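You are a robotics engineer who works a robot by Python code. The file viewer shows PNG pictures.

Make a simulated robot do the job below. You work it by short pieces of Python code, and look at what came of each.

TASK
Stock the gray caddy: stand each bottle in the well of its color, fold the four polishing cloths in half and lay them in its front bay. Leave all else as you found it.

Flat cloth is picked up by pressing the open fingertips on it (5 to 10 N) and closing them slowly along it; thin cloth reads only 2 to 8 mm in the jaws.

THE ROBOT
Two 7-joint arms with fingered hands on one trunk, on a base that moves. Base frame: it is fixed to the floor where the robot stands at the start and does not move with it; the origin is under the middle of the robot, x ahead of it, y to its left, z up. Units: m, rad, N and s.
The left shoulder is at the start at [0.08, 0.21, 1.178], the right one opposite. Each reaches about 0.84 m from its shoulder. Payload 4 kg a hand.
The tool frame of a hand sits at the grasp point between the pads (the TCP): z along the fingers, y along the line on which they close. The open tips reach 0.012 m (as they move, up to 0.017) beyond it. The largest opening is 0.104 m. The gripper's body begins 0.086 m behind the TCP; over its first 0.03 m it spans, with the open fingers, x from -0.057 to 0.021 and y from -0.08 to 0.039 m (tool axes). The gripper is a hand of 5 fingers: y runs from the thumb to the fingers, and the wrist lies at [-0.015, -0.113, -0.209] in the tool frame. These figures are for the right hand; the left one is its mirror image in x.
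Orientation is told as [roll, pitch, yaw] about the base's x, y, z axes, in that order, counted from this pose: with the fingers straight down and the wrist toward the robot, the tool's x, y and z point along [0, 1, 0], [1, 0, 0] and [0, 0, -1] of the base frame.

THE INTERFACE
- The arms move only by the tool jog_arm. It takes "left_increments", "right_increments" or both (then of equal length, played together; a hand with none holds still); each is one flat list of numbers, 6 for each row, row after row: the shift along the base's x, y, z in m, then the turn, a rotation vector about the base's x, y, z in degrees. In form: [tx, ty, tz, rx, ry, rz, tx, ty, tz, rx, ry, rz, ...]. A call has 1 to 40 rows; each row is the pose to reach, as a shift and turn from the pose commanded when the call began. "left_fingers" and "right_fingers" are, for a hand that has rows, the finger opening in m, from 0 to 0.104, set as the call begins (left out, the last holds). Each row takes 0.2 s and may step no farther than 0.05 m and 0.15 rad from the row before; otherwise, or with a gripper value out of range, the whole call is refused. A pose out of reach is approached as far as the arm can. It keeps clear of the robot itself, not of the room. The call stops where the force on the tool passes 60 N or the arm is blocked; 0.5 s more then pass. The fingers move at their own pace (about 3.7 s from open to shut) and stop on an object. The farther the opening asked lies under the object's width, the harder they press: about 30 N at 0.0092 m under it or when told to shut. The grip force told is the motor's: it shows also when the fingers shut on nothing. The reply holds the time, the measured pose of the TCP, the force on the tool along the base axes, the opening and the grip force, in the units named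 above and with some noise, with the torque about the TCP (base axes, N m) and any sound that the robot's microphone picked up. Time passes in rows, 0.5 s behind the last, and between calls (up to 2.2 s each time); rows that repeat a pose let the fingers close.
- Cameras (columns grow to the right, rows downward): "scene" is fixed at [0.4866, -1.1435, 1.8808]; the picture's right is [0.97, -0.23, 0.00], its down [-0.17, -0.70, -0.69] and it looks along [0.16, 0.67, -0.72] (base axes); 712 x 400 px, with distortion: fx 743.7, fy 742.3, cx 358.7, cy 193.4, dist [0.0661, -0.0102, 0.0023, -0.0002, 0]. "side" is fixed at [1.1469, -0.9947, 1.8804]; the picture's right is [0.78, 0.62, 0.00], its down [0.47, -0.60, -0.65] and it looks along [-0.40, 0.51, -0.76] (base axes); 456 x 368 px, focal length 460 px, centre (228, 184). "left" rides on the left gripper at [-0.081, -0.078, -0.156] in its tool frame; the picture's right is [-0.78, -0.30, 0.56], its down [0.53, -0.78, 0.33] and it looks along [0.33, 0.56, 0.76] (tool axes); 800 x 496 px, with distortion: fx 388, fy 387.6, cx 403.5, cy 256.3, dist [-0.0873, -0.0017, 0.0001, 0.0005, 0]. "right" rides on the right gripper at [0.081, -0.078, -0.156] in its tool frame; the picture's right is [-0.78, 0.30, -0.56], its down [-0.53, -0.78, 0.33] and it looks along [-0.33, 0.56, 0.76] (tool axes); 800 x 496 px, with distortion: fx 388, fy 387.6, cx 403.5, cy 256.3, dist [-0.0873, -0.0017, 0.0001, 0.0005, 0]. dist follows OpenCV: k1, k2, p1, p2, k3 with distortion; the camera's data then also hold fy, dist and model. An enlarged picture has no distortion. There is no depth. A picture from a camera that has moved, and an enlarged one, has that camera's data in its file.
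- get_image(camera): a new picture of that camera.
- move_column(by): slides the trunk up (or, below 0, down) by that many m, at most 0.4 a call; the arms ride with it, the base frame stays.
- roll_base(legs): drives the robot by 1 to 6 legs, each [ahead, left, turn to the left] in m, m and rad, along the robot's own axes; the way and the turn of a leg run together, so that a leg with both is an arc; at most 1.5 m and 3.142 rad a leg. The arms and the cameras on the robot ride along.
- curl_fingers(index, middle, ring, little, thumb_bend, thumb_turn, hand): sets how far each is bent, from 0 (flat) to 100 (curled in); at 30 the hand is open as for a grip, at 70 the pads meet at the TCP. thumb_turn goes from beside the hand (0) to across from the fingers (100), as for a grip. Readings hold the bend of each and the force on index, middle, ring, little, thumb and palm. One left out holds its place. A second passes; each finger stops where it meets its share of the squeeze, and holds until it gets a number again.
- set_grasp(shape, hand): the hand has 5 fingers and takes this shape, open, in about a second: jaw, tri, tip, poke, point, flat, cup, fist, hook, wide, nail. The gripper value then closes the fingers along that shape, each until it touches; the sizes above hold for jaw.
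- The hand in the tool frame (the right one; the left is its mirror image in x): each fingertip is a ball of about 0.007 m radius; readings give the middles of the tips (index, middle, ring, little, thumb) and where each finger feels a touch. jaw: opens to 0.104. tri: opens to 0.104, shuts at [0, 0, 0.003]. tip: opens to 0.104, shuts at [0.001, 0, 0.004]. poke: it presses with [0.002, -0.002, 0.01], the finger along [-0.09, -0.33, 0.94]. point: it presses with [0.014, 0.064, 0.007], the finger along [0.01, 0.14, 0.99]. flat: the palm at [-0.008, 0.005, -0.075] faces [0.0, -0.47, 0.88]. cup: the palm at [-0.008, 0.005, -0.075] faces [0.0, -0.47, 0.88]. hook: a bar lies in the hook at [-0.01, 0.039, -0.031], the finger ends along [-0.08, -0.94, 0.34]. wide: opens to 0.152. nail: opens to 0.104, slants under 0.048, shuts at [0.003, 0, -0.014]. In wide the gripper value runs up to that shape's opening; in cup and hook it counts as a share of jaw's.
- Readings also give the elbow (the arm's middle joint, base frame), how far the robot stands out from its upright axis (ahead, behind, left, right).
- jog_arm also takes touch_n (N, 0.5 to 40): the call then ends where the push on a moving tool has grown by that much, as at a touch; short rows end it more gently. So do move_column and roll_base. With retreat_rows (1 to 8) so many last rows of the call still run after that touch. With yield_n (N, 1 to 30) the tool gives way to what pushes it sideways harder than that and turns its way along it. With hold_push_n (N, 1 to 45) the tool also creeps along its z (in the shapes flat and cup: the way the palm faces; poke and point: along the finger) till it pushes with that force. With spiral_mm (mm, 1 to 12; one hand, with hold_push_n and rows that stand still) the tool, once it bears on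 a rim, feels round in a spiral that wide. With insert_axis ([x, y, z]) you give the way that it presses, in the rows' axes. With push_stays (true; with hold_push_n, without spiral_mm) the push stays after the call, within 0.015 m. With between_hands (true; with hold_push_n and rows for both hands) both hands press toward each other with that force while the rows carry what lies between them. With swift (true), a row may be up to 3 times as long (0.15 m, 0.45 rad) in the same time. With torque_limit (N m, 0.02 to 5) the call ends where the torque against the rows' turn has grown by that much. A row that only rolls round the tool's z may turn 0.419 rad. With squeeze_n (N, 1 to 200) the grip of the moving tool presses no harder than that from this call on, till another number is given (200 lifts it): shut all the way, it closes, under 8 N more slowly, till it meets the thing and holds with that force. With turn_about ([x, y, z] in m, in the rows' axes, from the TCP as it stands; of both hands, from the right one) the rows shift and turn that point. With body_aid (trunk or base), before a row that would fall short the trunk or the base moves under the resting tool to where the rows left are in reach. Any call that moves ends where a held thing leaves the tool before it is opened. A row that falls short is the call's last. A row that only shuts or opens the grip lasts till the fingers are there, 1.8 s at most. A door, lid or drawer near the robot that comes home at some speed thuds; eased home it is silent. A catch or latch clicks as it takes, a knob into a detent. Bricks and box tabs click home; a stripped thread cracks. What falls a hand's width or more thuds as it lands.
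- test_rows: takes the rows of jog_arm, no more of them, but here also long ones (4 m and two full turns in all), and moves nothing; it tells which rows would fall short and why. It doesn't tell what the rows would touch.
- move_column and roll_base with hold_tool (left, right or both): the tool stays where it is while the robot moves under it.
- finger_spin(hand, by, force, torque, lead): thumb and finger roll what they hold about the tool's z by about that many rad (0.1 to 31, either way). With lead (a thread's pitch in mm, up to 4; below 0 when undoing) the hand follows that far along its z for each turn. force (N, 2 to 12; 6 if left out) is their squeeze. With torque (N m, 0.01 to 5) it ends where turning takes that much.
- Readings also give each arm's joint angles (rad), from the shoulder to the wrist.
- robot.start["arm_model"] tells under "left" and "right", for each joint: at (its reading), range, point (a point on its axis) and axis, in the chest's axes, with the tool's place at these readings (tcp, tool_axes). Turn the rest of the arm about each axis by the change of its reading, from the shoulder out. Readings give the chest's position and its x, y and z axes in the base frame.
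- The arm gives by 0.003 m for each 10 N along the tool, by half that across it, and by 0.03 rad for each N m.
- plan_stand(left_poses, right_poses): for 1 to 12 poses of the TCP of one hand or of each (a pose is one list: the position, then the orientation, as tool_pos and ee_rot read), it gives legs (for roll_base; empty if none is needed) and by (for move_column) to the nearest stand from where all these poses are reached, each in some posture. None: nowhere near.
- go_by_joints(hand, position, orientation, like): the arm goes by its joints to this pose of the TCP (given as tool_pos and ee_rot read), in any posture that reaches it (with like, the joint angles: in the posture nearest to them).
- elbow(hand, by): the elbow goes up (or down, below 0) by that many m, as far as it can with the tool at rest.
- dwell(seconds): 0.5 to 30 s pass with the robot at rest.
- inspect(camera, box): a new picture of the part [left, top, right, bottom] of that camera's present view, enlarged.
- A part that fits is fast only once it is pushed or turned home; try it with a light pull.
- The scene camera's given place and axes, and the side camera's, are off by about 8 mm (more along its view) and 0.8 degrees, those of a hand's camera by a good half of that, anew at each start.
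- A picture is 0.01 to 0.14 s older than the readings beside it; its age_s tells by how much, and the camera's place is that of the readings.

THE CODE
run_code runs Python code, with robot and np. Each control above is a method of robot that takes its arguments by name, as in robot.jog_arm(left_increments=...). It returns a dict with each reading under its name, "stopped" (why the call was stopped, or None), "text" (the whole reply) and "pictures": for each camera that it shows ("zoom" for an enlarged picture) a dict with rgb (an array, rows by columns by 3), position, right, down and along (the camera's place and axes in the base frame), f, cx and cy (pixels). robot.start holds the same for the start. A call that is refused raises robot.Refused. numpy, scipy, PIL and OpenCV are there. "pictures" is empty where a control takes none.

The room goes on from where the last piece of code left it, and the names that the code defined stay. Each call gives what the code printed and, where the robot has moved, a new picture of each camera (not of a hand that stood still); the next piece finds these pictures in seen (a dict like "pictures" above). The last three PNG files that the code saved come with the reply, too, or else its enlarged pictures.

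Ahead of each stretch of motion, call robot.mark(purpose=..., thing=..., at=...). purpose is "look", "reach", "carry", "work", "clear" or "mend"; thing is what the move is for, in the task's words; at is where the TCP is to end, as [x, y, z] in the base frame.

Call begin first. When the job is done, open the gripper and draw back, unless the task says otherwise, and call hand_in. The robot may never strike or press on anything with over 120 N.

Request:
begin()

```text
The code runs in /workdir/runs/start0.
clock: 0.0
left_tool_pos: [0.5516, -0.034, 1.1121]
left_ee_rot: [0.002, 0.002, 0.0]
left_force: [0.0, 0.0, 0.0]
left_moment: [0.0, 0.0, 0.0]
left_grip_width: 0.1037
left_grasp_force: 0.1
left_shape: jaw
left_bend: [30.0, 30.0, 30.0, 30.0, 30.0, 97.0]
left_finger forces: [0.0, 0.0, 0.0, 0.0, 0.0, 0.1]
left_fingertips: [[-0.0057, 0.0584, 0.0025], [0.011, 0.0592, 0.0038], [0.0281, 0.0592, 0.0007], [0.0427, 0.0579, -0.0191], [0.0005, -0.0594, 0.0021]]
left_joint angles: [-0.541, 1.232, -0.044, 1.339, -0.316, -1.988, 0.351]
left_elbow: [0.317, 0.069, 1.06]
right_tool_pos: [0.4128, -0.3864, 0.9818]
right_ee_rot: [0.002, 0.002, 0.002]
right_force: [0.0, 0.0, 0.0]
right_moment: [0.0, 0.0, 0.0]
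right_grip_width: 0.1037
right_grasp_force: 0.1
right_shape: jaw
right_bend: [30.0, 30.0, 30.0, 30.0, 30.0, 97.0]
right_finger forces: [0.1, 0.0, 0.0, 0.1, 0.0, 0.0]
right_fingertips: [[0.0063, 0.0578, 0.0029], [-0.0108, 0.0592, 0.0042], [-0.0277, 0.0589, -0.0005], [-0.0426, 0.0573, -0.019], [0.0001, -0.0593, 0.0018]]
right_joint angles: [1.44, 0.862, -0.897, 2.007, 0.951, -1.707, 0.045]
right_elbow: [0.093, -0.43, 0.973]
trunk travel left (down, up): [-0.553, 0.287]
robot x, y, heading: [0.0003, 0.0017, 0.004]
stands out: [0.63, 0.27, 0.3, 0.5]
chest position: [0.0027, -0.0018, 1.1782]
chest axes: [[1.0, 0.0, -0.0024], [0.0, 1.0, 0.0016], [0.0024, -0.0016, 1.0]]
at 0 s; pictures: scene, right, left, side
```

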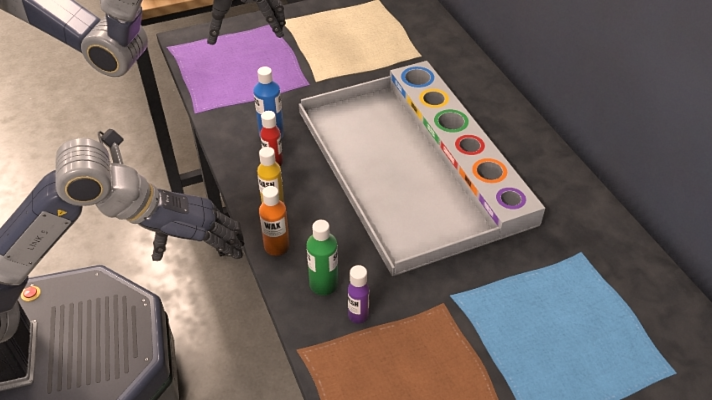

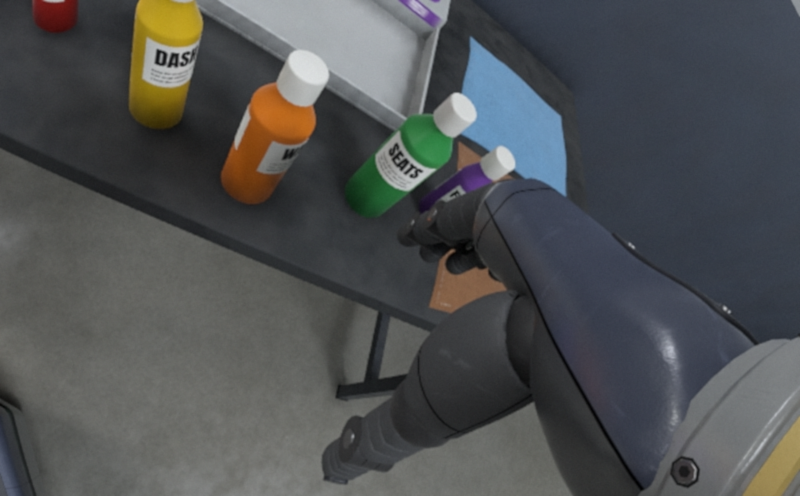

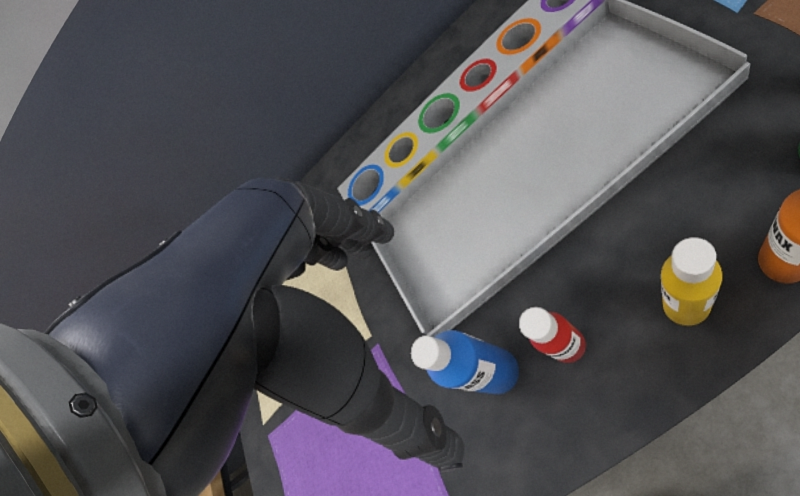

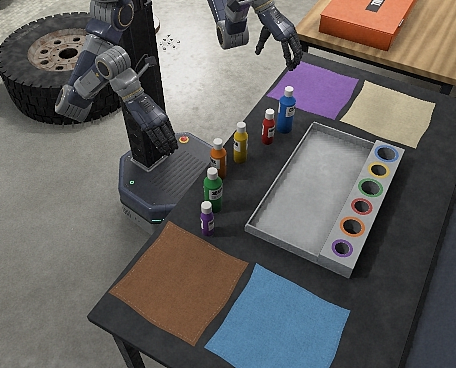

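```python
import numpy as np, cv2, json
from PIL import Image
s=robot.start
print(s.keys())
for k,v in s.items():
    if k not in('pictures','text'): print(k,v)
for c,p in s['pictures'].items():
    print(c,{k:v for k,v in p.items() if k!='rgb'},p['rgb'].shape)
for c in ['scene','side']:
    im=s['pictures'][c]['rgb']
    Image.fromarray(im).resize((im.shape[1]*3,im.shape[0]*3),Image.LANCZOS).save(c+'_big.png')
```

```text
dict_keys(['stopped', 'text', 'clock', 'left_tool_pos', 'left_ee_rot', 'left_force', 'left_moment', 'left_grip_width', 'left_grasp_force', 'left_shape', 'left_bend', 'left_finger forces', 'left_fingertips', 'left_joint angles', 'left_elbow', 'right_tool_pos', 'right_ee_rot', 'right_force', 'right_moment', 'right_grip_width', 'right_grasp_force', 'right_shape', 'right_bend', 'right_finger forces', 'right_fingertips', 'right_joint angles', 'right_elbow', 'trunk travel left (down, up)', 'robot x, y, heading', 'stands out', 'chest position', 'chest axes', 'pictures', 'arm_model'])
stopped None
clock 0.0
left_tool_pos [0.5516, -0.034, 1.1121]
left_ee_rot [0.002, 0.002, 0.0]
left_force [0.0, 0.0, 0.0]
left_moment [0.0, 0.0, 0.0]
left_grip_width 0.1037
left_grasp_force 0.1
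left_shape jaw
left_bend [30.0, 30.0, 30.0, 30.0, 30.0, 97.0]
left_finger forces [0.0, 0.0, 0.0, 0.0, 0.0, 0.1]
left_fingertips [[-0.0057, 0.0584, 0.0025], [0.011, 0.0592, 0.0038], [0.0281, 0.0592, 0.0007], [0.0427, 0.0579, -0.0191], [0.0005, -0.0594, 0.0021]]
left_joint angles [-0.541, 1.232, -0.044, 1.339, -0.316, -1.988, 0.351]
left_elbow [0.317, 0.069, 1.06]
right_tool_pos [0.4128, -0.3864, 0.9818]
right_ee_rot [0.002, 0.002, 0.002]
right_force [0.0, 0.0, 0.0]
right_moment [0.0, 0.0, 0.0]
right_grip_width 0.1037
right_grasp_force 0.1
right_shape jaw
right_bend [30.0, 30.0, 30.0, 30.0, 30.0, 97.0]
right_finger forces [0.1, 0.0, 0.0, 0.1, 0.0, 0.0]
right_fingertips [[0.0063, 0.0578, 0.0029], [-0.0108, 0.0592, 0.0042], [-0.0277, 0.0589, -0.0005], [-0.0426, 0.0573, -0.019], [0.0001, -0.0593, 0.0018]]
right_joint angles [1.44, 0.862, -0.897, 2.007, 0.951, -1.707, 0.045]
right_elbow [0.093, -0.43, 0.973]
trunk travel left (down, up) [-0.553, 0.287]
robot x, y, heading [0.0003, 0.0017, 0.004]
stands out [0.63, 0.27, 0.3, 0.5]
chest position [0.0027, -0.0018, 1.1782]
chest axes [[1.0, 0.0, -0.0024], [0.0, 1.0, 0.0016], [0.0024, -0.0016, 1.0]]
arm_model {'left': {'at': [-0.5407, 1.23185, -0.04311, 1.33884, -0.31625, -1.98706, 0.35046], 'range': [[-1.8675, 1.8675], [-1.15192, 2.16421], [-2.56563, 2.56563], [0.03491, 2.56563], [-2.86234, 2.86234], [-2.00713, 2.00713], [-3.00197, 3.00197]], 'point': [[0.077, 0.2119, 0.07], [0.0772, 0.2118, 0.0], [0.1501, 0.1681, -0.0297], [0.3148, 0.0702, -0.1178], [0.3425, 0.0487, -0.0262], [0.4321, -0.0151, 0.1456], [0.4744, -0.0152, 0.0898]], 'axis': [[-0.0024, 0.0016, 1.0], [-0.5147, -0.8574, 0.0001], [-0.8094, 0.4859, 0.3297], [-0.5264, -0.8493, -0.0405], [-0.4395, 0.3125, -0.8421], [-0.2739, -0.9395, -0.2058], [-0.6047, 0.0018, 0.7965]], 'slides':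 [False, False, False, False, False, False, False], 'tcp': [0.5463, -0.0305, -0.0632], 'tool_axes': [[0.0004, 1.0, -0.002], [1.0, -0.0004, 0.0036], [0.0036, -0.002, -1.0]]}, 'right': {'at': [1.44042, 0.86184, -0.89762, 2.00748, 0.95086, -1.70606, 0.04503], 'range': [[-1.8675, 1.8675], [-1.15192, 2.16421], [-2.56563, 2.56563], [0.03491, 2.56563], [-2.86234, 2.86234], [-2.00713, 2.00713], [-3.00197, 3.00197]], 'point': [[0.077, -0.2081, 0.0706], [0.0772, -0.2082, 0.0006], [0.0862, -0.276, -0.0579], [0.0907, -0.4282, -0.2038], [0.1498, -0.4075, -0.1283], [0.294, -0.398, 0.0157], [0.3363, -0.3981, -0.0401]], 'axis': [[0.0024, -0.0016, -1.0], [-0.9915, -0.13, -0.0022], [0.1002, -0.7536, -0.6497], [-0.5535, -0.5849, 0.593], [0.7068, 0.0467, 0.7058], [0.037, -0.9989, 0.0291], [0.6046, -0.0008, -0.7965]], 'slides': [False, False, False, False, False, False, False], 'tcp': [0.4082, -0.3833, -0.1932], 'tool_axes': [[-0.0012, 1.0, -0.0019], [1.0, 0.0012, 0.0035], [0.0035, -0.0019, -1.0]]}}
scene {'position': array([ 0.4866, -1.1435,  1.8808]), 'right': array([ 0.9727, -0.232 ,  0.    ]), 'down': array([-0.1673, -0.7011, -0.6931]), 'along': array([ 0.1608,  0.6742, -0.7208]), 'f': 743.7, 'cx': 358.7, 'cy': 193.4, 'fy': 742.3, 'dist': array([ 0.0661, -0.0102,  0.0023, -0.0002,  0.    ]), 'model': 'radial', 'age_s': 0.096} (400, 712, 3)
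right {'position': array([ 0.3363, -0.3049,  1.1379]), 'right': array([ 0.2976, -0.7762,  0.5558]), 'down': array([-0.7759, -0.5358, -0.3329]), 'along': array([ 0.5562, -0.3322, -0.7618]), 'f': 388.0, 'cx': 403.5, 'cy': 256.3, 'fy': 387.6, 'dist': array([-0.0873, -0.0017,  0.0001,  0.0005,  0.    ]), 'model': 'radial', 'age_s': 0.049} (496, 800, 3)
left {'position': array([ 0.4745, -0.1151,  1.2681]), 'right': array([-0.296 , -0.7754, -0.5579]), 'down': array([-0.7768,  0.5353, -0.3317]), 'along': array([ 0.5558,  0.3351, -0.7607]), 'f': 388.0, 'cx': 403.5, 'cy': 256.3, 'fy': 387.6, 'dist': array([-0.0873, -0.0017,  0.0001,  0.0005,  0.    ]), 'model': 'radial', 'age_s': 0.017} (496, 800, 3)
side {'position': array([ 1.1469, -0.9947,  1.8804]), 'right': array([0.7837, 0.6212, 0.    ]), 'down': array([ 0.4719, -0.5953, -0.6503]), 'along': array([-0.4039,  0.5096, -0.7597]), 'f': 459.8, 'cx': 228.0, 'cy': 184.0, 'age_s': 0.041} (368, 456, 3)
at 0 s; pictures: side_big.png
```

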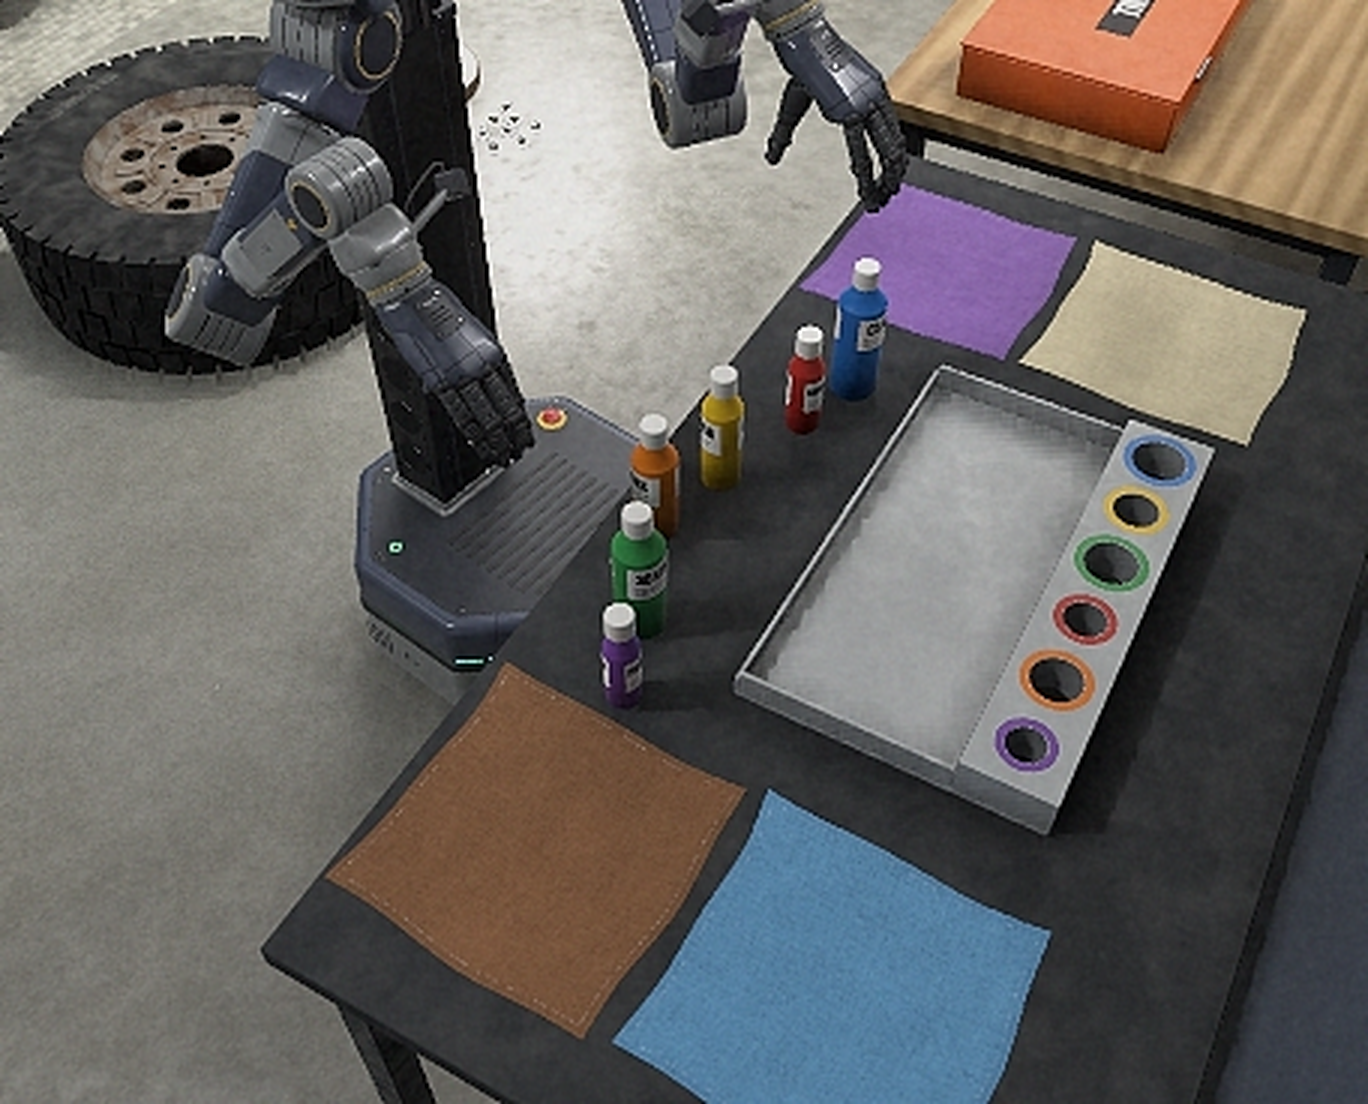

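```python
def zoom(cam,box,name=None):
    r=robot.inspect(camera=cam,box=list(box))
    p=r['pictures']['zoom']
    if name: Image.fromarray(p['rgb']).save(name+'.png')
    return p
Z={}
Z['sc_b']=zoom('scene',[220,50,400,340],'z1')
Z['sc_w']=zoom('scene',[370,40,570,240],'z2')
Z['si_b']=zoom('side',[180,75,320,250],'z3')
for k,p in Z.items(): print(k,{a:b for a,b in p.items() if a!='rgb'},p['rgb'].shape)
```

```text
sc_b {'position': array([ 0.4866, -1.1435,  1.8808]), 'right': array([ 0.9727, -0.232 ,  0.    ]), 'down': array([-0.1673, -0.7011, -0.6931]), 'along': array([ 0.1608,  0.6742, -0.7208]), 'f': 1020.5, 'cx': 422.5, 'cy': 196.8, 'age_s': 0.096} (398, 712, 3)
sc_w {'position': array([ 0.4866, -1.1435,  1.8808]), 'right': array([ 0.9727, -0.232 ,  0.    ]), 'down': array([-0.1673, -0.7011, -0.6931]), 'along': array([ 0.1608,  0.6742, -0.7208]), 'f': 1477.8, 'cx': 135.8, 'cy': 304.9, 'age_s': 0.096} (398, 712, 3)
si_b {'position': array([ 1.1469, -0.9947,  1.8804]), 'right': array([0.7837, 0.6212, 0.    ]), 'down': array([ 0.4719, -0.5953, -0.6503]), 'along': array([-0.4039,  0.5096, -0.7597]), 'f': 966.9, 'cx': 181.7, 'cy': 229.2, 'age_s': 0.041} (368, 456, 3)
at 0 s; pictures: z1.png, z2.png, z3.png
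```

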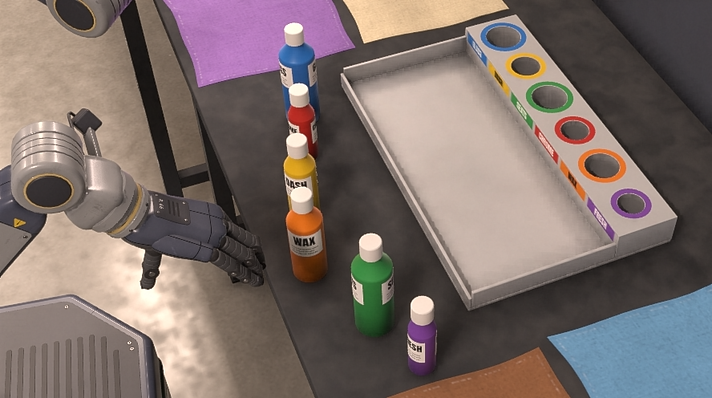

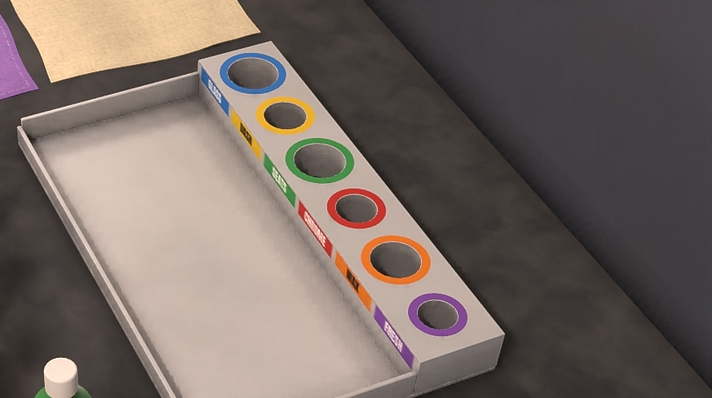

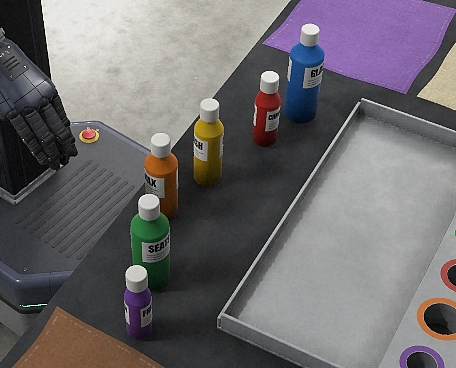

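```python
def mosaic(cam,box,scale,name=None,base=None):
    b=base or robot.get_image(camera=cam)['pictures'][cam]
    H,W=b['rgb'].shape[:2]
    tw,th=W/scale,H/scale
    x0,y0,x1,y1=box
    nx=max(1,int(np.ceil((x1-x0-tw*0.15)/(tw*0.85)))); ny=max(1,int(np.ceil((y1-y0-th*0.15)/(th*0.85))))
    xs=np.linspace(x0,max(x0,x1-tw),nx); ys=np.linspace(y0,max(y0,y1-th),ny)
    tiles=[]
    for y in ys:
        for x in xs:
            x=min(x,W-tw); y=min(y,H-th)
            tiles.append(robot.inspect(camera=cam,box=[float(x),float(y),float(x+tw),float(y+th)])['pictures']['zoom'])
    F=b['f']*scale
    lo=np.array([1e9,1e9]);hi=-lo
    for t in tiles:
        h,w=t['rgb'].shape[:2]
        lo=np.minimum(lo,[(-t['cx'])/t['f'],(-t['cy'])/t['f']]);hi=np.maximum(hi,[(w-t['cx'])/t['f'],(h-t['cy'])/t['f']])
    MW,MH=(np.ceil((hi-lo)*F)).astype(int)
    cx,cy=-lo*F
    acc=np.zeros((MH,MW,3),np.float32);wt=np.zeros((MH,MW),np.float32)
    for t in tiles:
        h,w=t['rgb'].shape[:2]
        k=F/t['f']
        M=np.array([[k,0,cx-k*t['cx']],[0,k,cy-k*t['cy']]])
        wy=np.minimum(np.arange(h),np.arange(h)[::-1])[:,None]; wx=np.minimum(np.arange(w),np.arange(w)[::-1])[None,:]
        ww=np.minimum(wy,wx).astype(np.float32)+0.01
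        a=cv2.warpAffine(t['rgb'].astype(np.float32),M,(MW,MH),flags=cv2.INTER_LINEAR,borderMode=cv2.BORDER_REPLICATE)
        w2=cv2.warpAffine(ww,M,(MW,MH),flags=cv2.INTER_LINEAR)
        acc+=a*w2[...,None];wt+=w2
    im=np.clip(acc/np.maximum(wt,1e-6)[...,None],0,255).astype(np.uint8)
    p={k:tiles[0][k] for k in('position','right','down','along')}
    p.update(rgb=im,f=F,cx=cx,cy=cy)
    if name: Image.fromarray(im).save(name+'.png')
    return p
t=robot.inspect(camera='left',box=[300,0,500,124])['pictures']['zoom']
print({a:b for a,b in t.items() if a!='rgb'})
M0={}
M0['scene']=mosaic('scene',[140,0,712,400],3,'m_scene')
M0['side']=mosaic('side',[80,40,456,368],3.5,'m_side')
for k,p in M0.items(): print(k,{a:b for a,b in p.items() if a!='rgb'},p['rgb'].shape)
```

```text
{'position': array([ 0.4745, -0.1151,  1.2681]), 'right': array([-0.296 , -0.7754, -0.5579]), 'down': array([-0.7768,  0.5353, -0.3317]), 'along': array([ 0.5558,  0.3351, -0.7607]), 'f': 1421.1, 'cx': 414.3, 'cy': 989.5, 'age_s': 0.017}
scene {'position': array([ 0.4866, -1.1435,  1.8808]), 'right': array([ 0.9727, -0.232 ,  0.    ]), 'down': array([-0.1673, -0.7011, -0.6931]), 'along': array([ 0.1608,  0.6742, -0.7208]), 'f': 2231.1000000000004, 'cx': np.float64(656.4842117137445), 'cy': np.float64(579.744146011717)} (1197, 1712, 3)
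side {'position': array([ 1.1469, -0.9947,  1.8804]), 'right': array([0.7837, 0.6212, 0.    ]), 'down': array([ 0.4719, -0.5953, -0.6503]), 'along': array([-0.4039,  0.5096, -0.7597]), 'f': 1609.3, 'cx': np.float64(517.9643713877323), 'cy': np.float64(504.0626437138773)} (1149, 1316, 3)
at 0 s; pictures: m_scene.png, m_side.png
```

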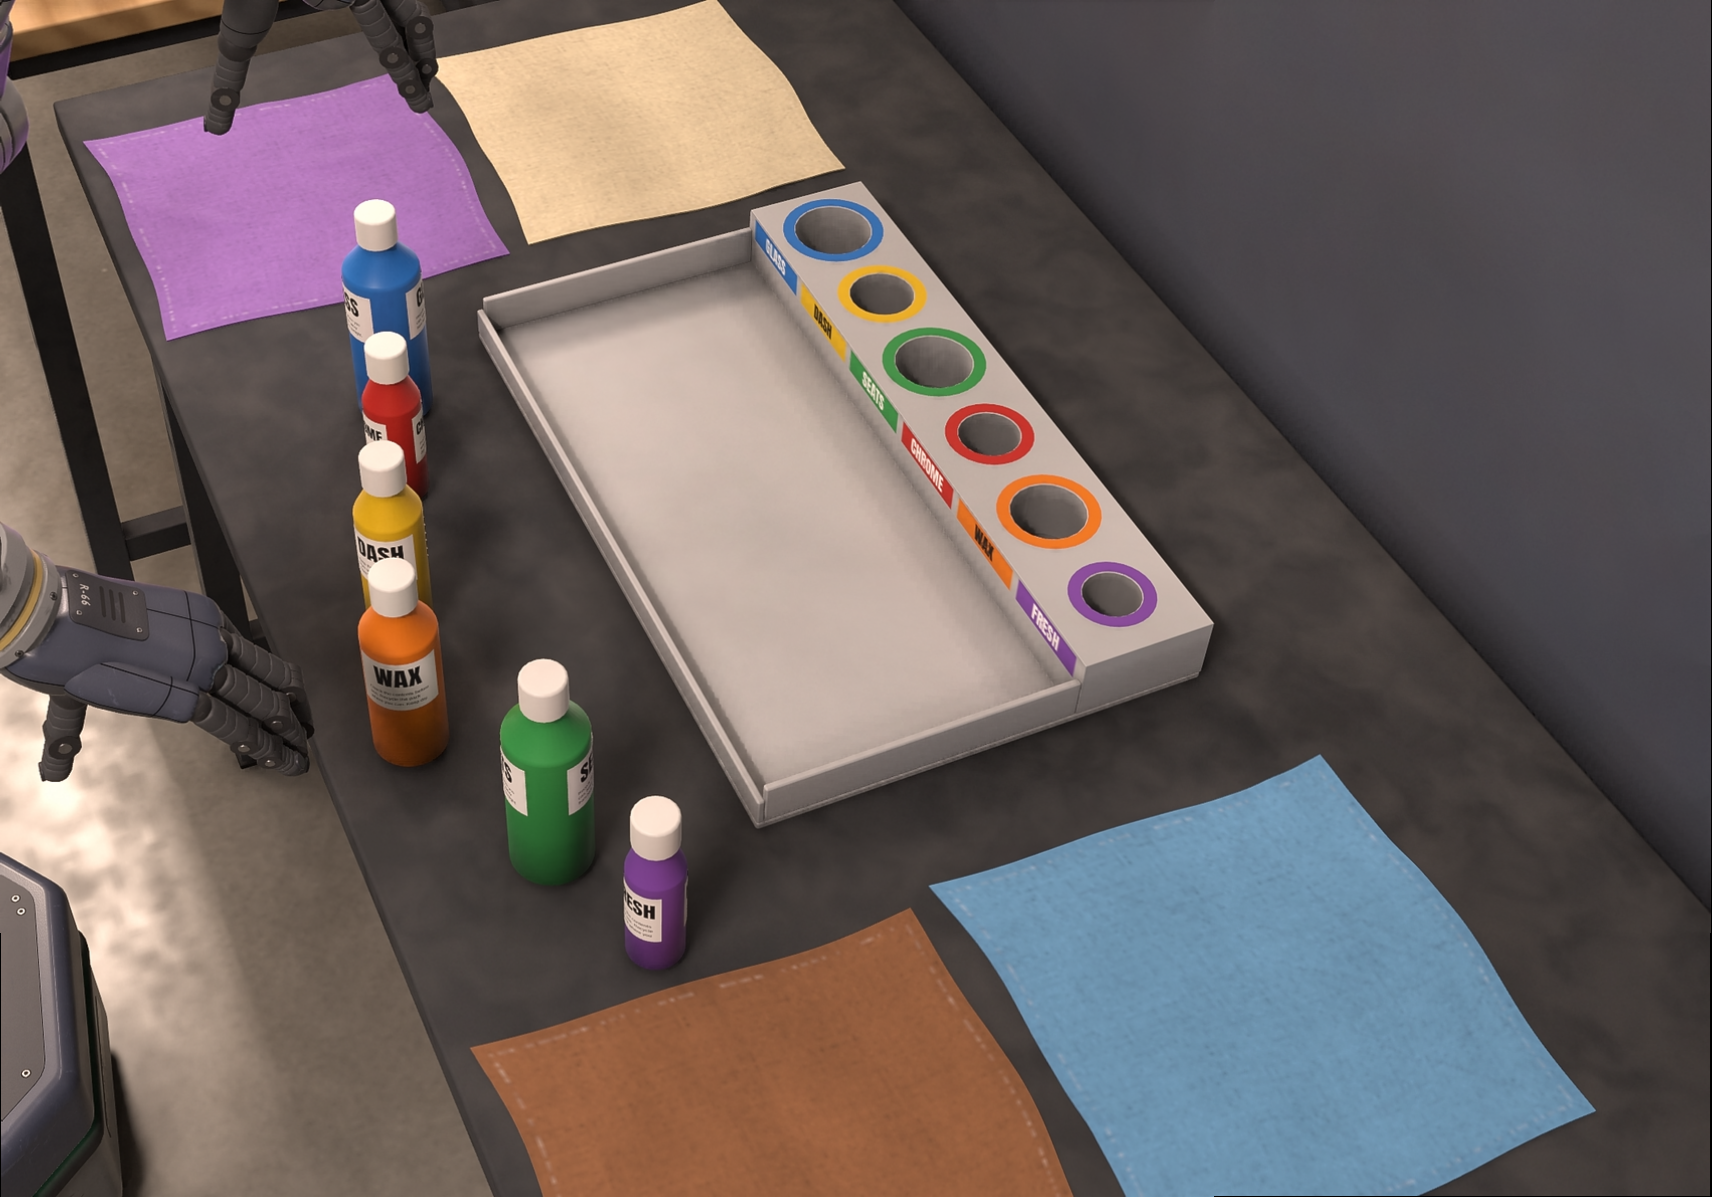

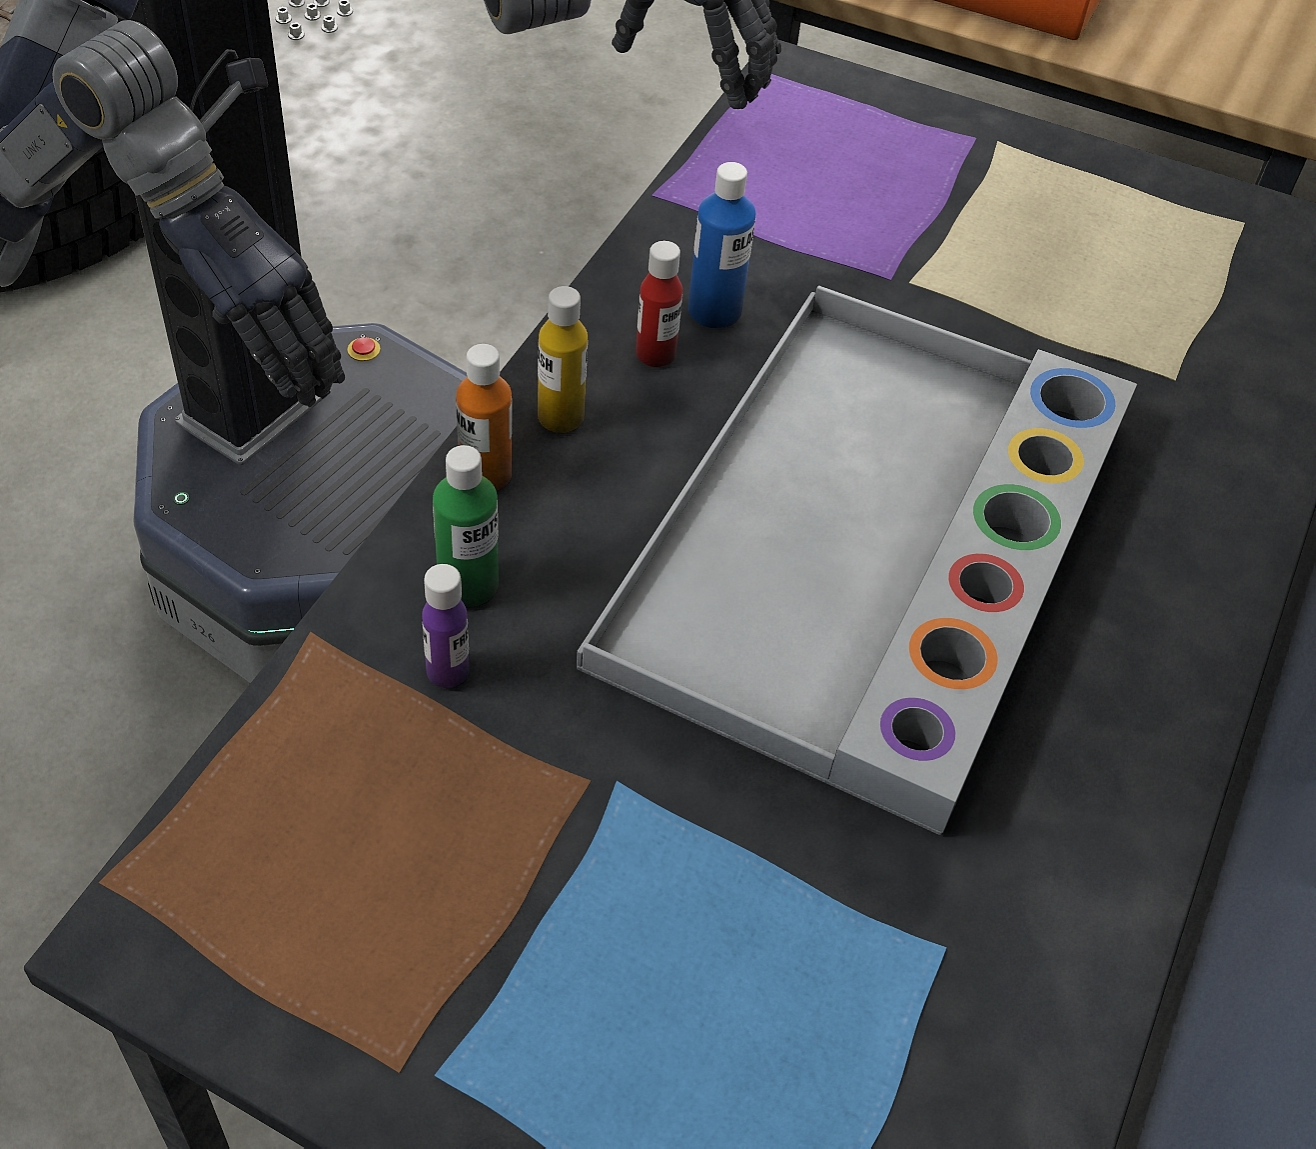

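```python
M0['left']=mosaic('left',[240,0,800,496],2.2,'m_left')
M0['right']=mosaic('right',[0,0,620,340],2.2,'m_right')
for k,p in M0.items(): print(k,{a:b for a,b in p.items() if a!='rgb'},p['rgb'].shape)
```

```text
scene {'position': array([ 0.4866, -1.1435,  1.8808]), 'right': array([ 0.9727, -0.232 ,  0.    ]), 'down': array([-0.1673, -0.7011, -0.6931]), 'along': array([ 0.1608,  0.6742, -0.7208]), 'f': 2231.1000000000004, 'cx': np.float64(656.4842117137445), 'cy': np.float64(579.744146011717)} (1197, 1712, 3)
side {'position': array([ 1.1469, -0.9947,  1.8804]), 'right': array([0.7837, 0.6212, 0.    ]), 'down': array([ 0.4719, -0.5953, -0.6503]), 'along': array([-0.4039,  0.5096, -0.7597]), 'f': 1609.3, 'cx': np.float64(517.9643713877323), 'cy': np.float64(504.0626437138773)} (1149, 1316, 3)
left {'position': array([ 0.4745, -0.1151,  1.2681]), 'right': array([-0.296 , -0.7754, -0.5579]), 'down': array([-0.7768,  0.5353, -0.3317]), 'along': array([ 0.5558,  0.3351, -0.7607]), 'f': 853.6, 'cx': np.float64(387.6753138075313), 'cy': np.float64(726.6225452296272)} (1392, 1513, 3)
right {'position': array([ 0.3363, -0.3049,  1.1379]), 'right': array([ 0.2976, -0.7762,  0.5558]), 'down': array([-0.7759, -0.5358, -0.3329]), 'along': array([ 0.5562, -0.3322, -0.7618]), 'f': 853.6, 'cx': np.float64(1186.1963963963963), 'cy': np.float64(753.2168597168597)} (976, 1709, 3)
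at 0 s; pictures: m_left.png, m_right.png
```

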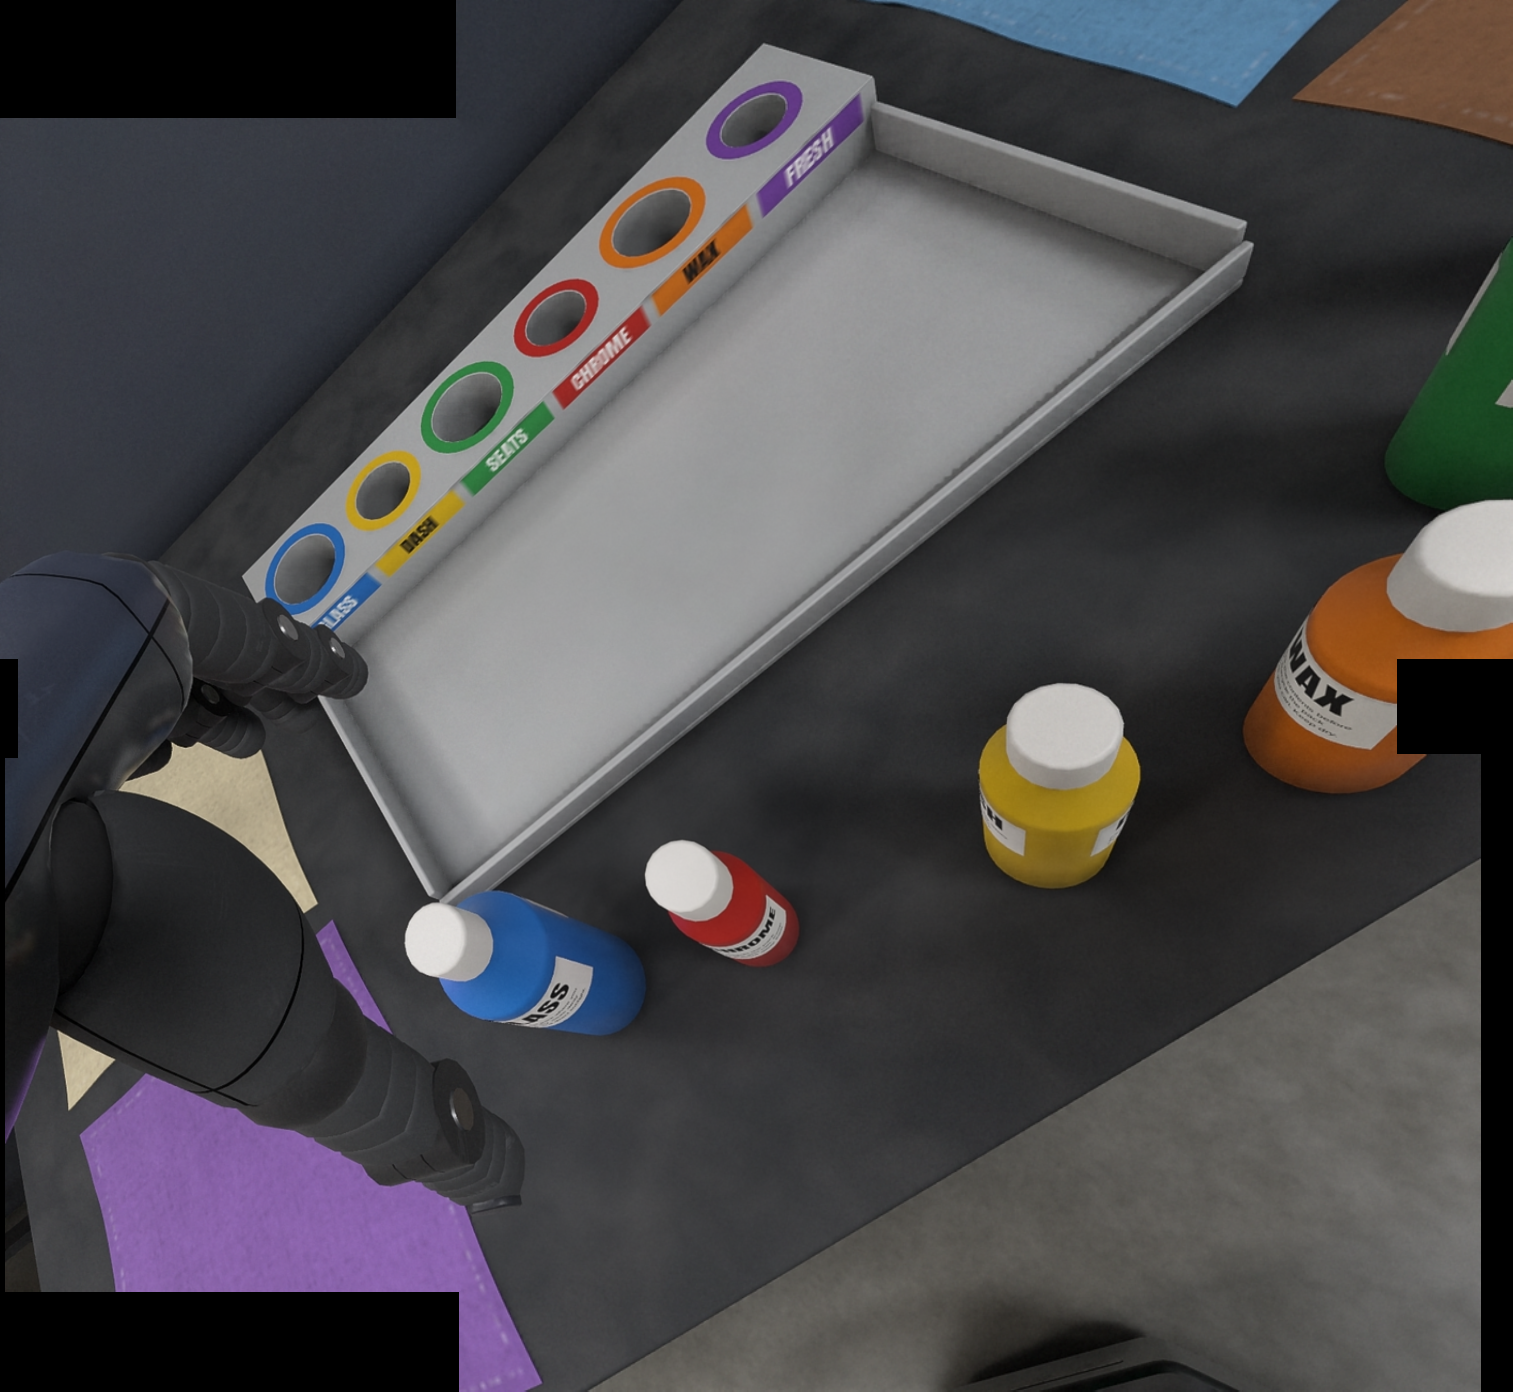

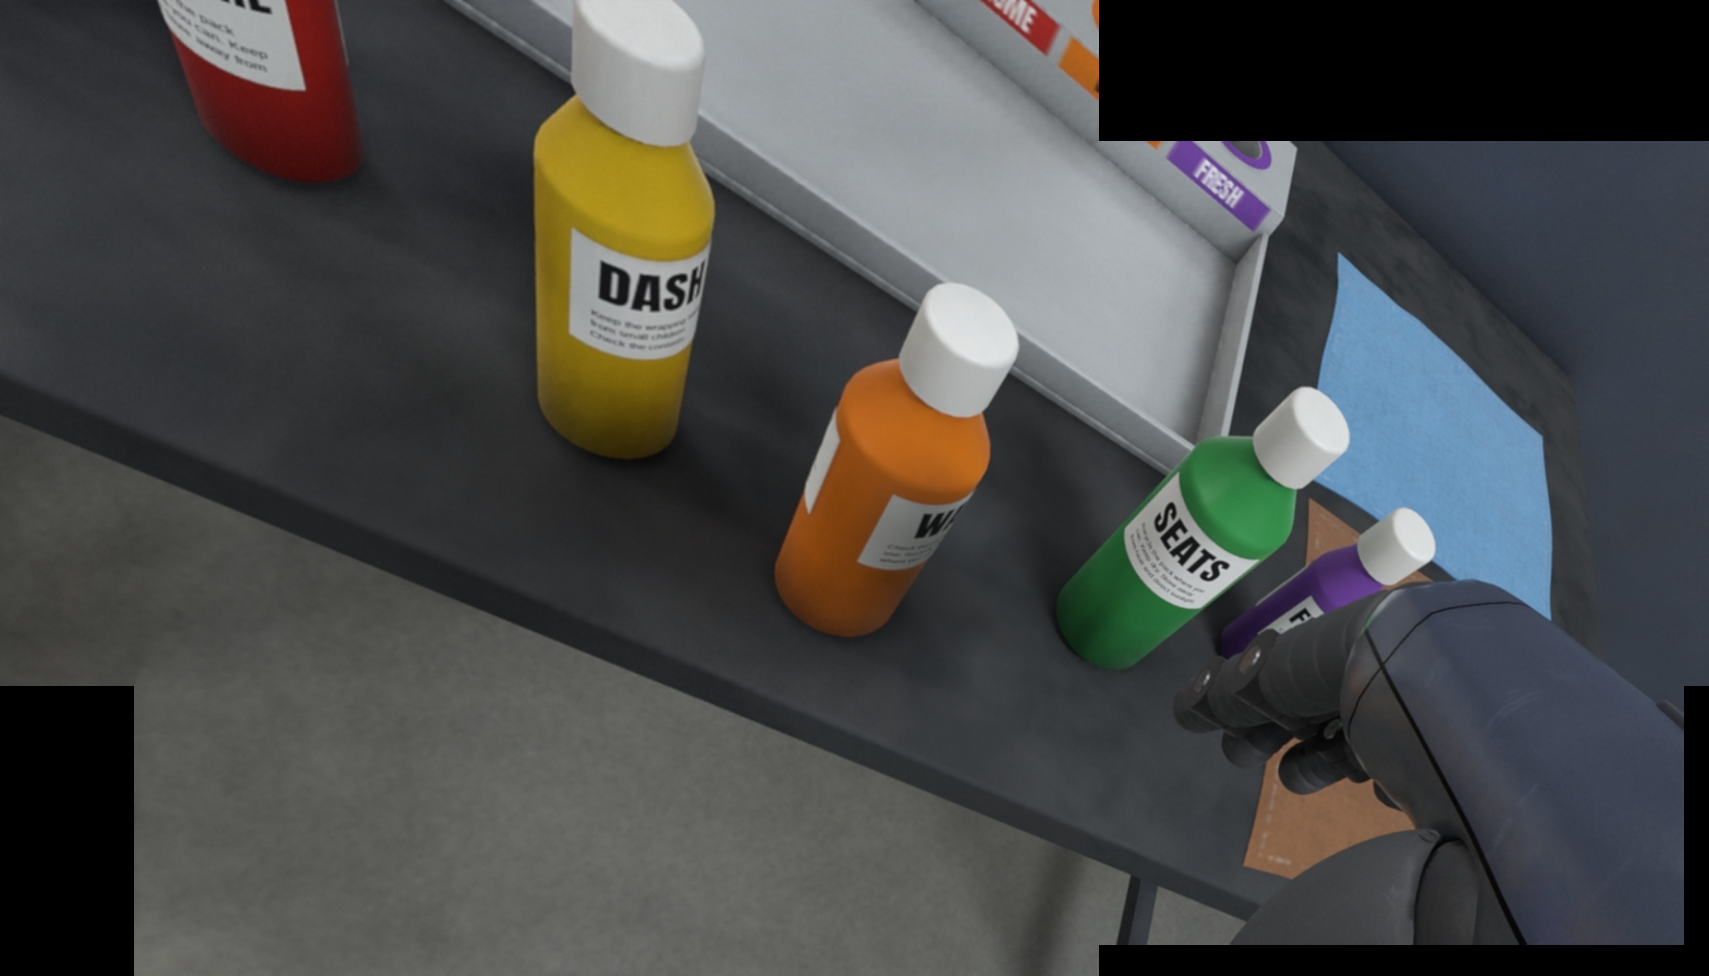

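```python
from scipy.spatial.transform import Rotation as Rot
from scipy.optimize import least_squares
np.set_printoptions(precision=4,suppress=True,linewidth=160)
def camR(p):
    R=np.array([p['right'],p['down'],p['along']],float).T
    u,_,vt=np.linalg.svd(R); return u@vt
def ring_fit(p,c,rad):
    im=p['rgb']; x0,y0=int(c[0]-rad),int(c[1]-rad); x0=max(x0,0);y0=max(y0,0)
    sub=im[y0:int(c[1]+rad),x0:int(c[0]+rad)].astype(np.float32)
    ch=sub/ (sub.sum(2,keepdims=True)+1)
    return sub,(x0,y0)
obs={
'scene':dict(pA=(83,141),pB=(167,339),pC=(509,253),eB=(528,244),eC=(845,168),brA=(471,1048),brD=(910,908),blA=(929,886),blD=(1320,754),blC=(1596,1110),
  kFL=(751,211),kBL=(861,182),kBR=(1213,624),kFR=(1085,668),
  w_blue=(833,230),w_yellow=(882,294),w_green=(934,361.5),w_red=(989.5,434),w_orange=(1049,511),w_purple=(1112.5,594),
  c_blue=(375,211),c_red=(385,344),c_yellow=(381,454),c_orange=(391.5,572),c_green=(543,675),c_purple=(656,813),tFL=(54,103)),
'side':dict(pB=(653,195),pC=(892,277),pD=(976,138),eB=(910,283),eA=(997,142),eD=(1245,223),eC=(1175,380),brA=(311,632),brD=(590,780),brC=(400,1072),brB=(99,883),
  blA=(617,781),blD=(946,948),blB=(435,1076),kFL=(1038,350),kBL=(1137,384),kBR=(955,802),kFR=(838,751),
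  w_blue=(1073,397.5),w_yellow=(1045.5,455),w_green=(1017,517),w_red=(986,583),w_orange=(953,653),w_purple=(918,729),
  c_blue=(732,173),c_red=(665,251),c_yellow=(565,298),c_orange=(483,356),c_green=(463.5,458),c_purple=(442.5,577),tFR=(24,969)),
'left':dict(pB=(542,1383),pC=(332,920),pD=(80,1136),eB=(318,904),eA=(69,1110),blA=(1237,106),brD=(1293,98),kBL=(243,577),kBR=(764,43),kFR=(873,77),
  w_blue=(305,568),w_yellow=(383,491),w_green=(467.5,407),w_red=(556,318),w_orange=(652,222.5),w_purple=(754.5,120),
  c_blue=(435,940),c_red=(682,877),c_yellow=(1065,725)),
'right':dict(blD=(1338,253),blC=(1543,437),brD=(1309,498),brA=(1244,866),c_orange=(970,325),c_green=(1322,420),c_purple=(1413,538),kBR=(1297,148))}
def proj(p,X,d=None):
    R=camR(p);c=np.array(p['position'],float)
    if d is not None: R=Rot.from_rotvec(d[3:]).as_matrix()@R; c=c+d[:3]
    q=(np.asarray(X,float)-c)@R
    return np.stack([q[...,0]/q[...,2]*p['f']+p['cx'],q[...,1]/q[...,2]*p['f']+p['cy']],-1)
def ray(p,uv,d=None):
    R=camR(p);c=np.array(p['position'],float)
    if d is not None: R=Rot.from_rotvec(d[3:]).as_matrix()@R; c=c+d[:3]
    v=R@np.array([(uv[0]-p['cx'])/p['f'],(uv[1]-p['cy'])/p['f'],1.]);return c,v/np.linalg.norm(v)
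def tri(rs):
    A=sum(np.eye(3)-np.outer(v,v) for c,v in rs);b=sum((np.eye(3)-np.outer(v,v))@c for c,v in rs);return np.linalg.solve(A,b)
def onz(p,uv,z,d=None):
    c,v=ray(p,uv,d);return c+v*(z-c[2])/v[2]
names=sorted({n for o in obs.values() for n in o})
cams=list(obs)
X0={}
for n in names:
    rs=[ray(M0[c],obs[c][n]) for c in cams if n in obs[c]]
    if len(rs)>1: X0[n]=tri(rs); print(n,X0[n],len(rs))
```

```text
blA [ 0.8135 -0.4498  0.8326] 3
blC [ 1.1117 -0.6627  0.8215] 2
blD [ 1.074  -0.4092  0.8212] 3
brA [ 0.5363 -0.4895  0.8249] 3
brD [ 0.7965 -0.4603  0.8264] 4
c_blue [0.5823 0.0184 1.0046] 3
c_green [ 0.6067 -0.3741  0.9824] 3
c_orange [ 0.541  -0.2706  0.9721] 3
c_purple [ 0.6489 -0.4506  0.9462] 3
c_red [ 0.5723 -0.0639  0.9656] 3
c_yellow [ 0.5531 -0.1807  0.9827] 3
eA [0.6727 0.4248 0.8299] 2
eB [0.7072 0.1709 0.8399] 3
eC [0.966  0.2136 0.8382] 2
kBL [0.9491 0.1268 0.8861] 3
kBR [ 1.0263 -0.3379  0.8753] 4
kFL [0.8625 0.1184 0.885 ] 2
kFR [ 0.9387 -0.3547  0.8815] 3
pB [0.4378 0.119  0.8462] 3
pC [0.6908 0.1624 0.8427] 3
pD [0.6517 0.4173 0.8292] 2
w_blue [0.9124 0.0753 0.8873] 3
w_green [ 0.9373 -0.0763  0.8856] 3
w_orange [ 0.9623 -0.2281  0.8844] 3
w_purple [ 0.9751 -0.3042  0.8837] 3
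w_red [ 0.9499 -0.1521  0.8848] 3
w_yellow [ 0.9246 -0.      0.8862] 3
at 0 s; pictures: none, as the robot has not moved
```

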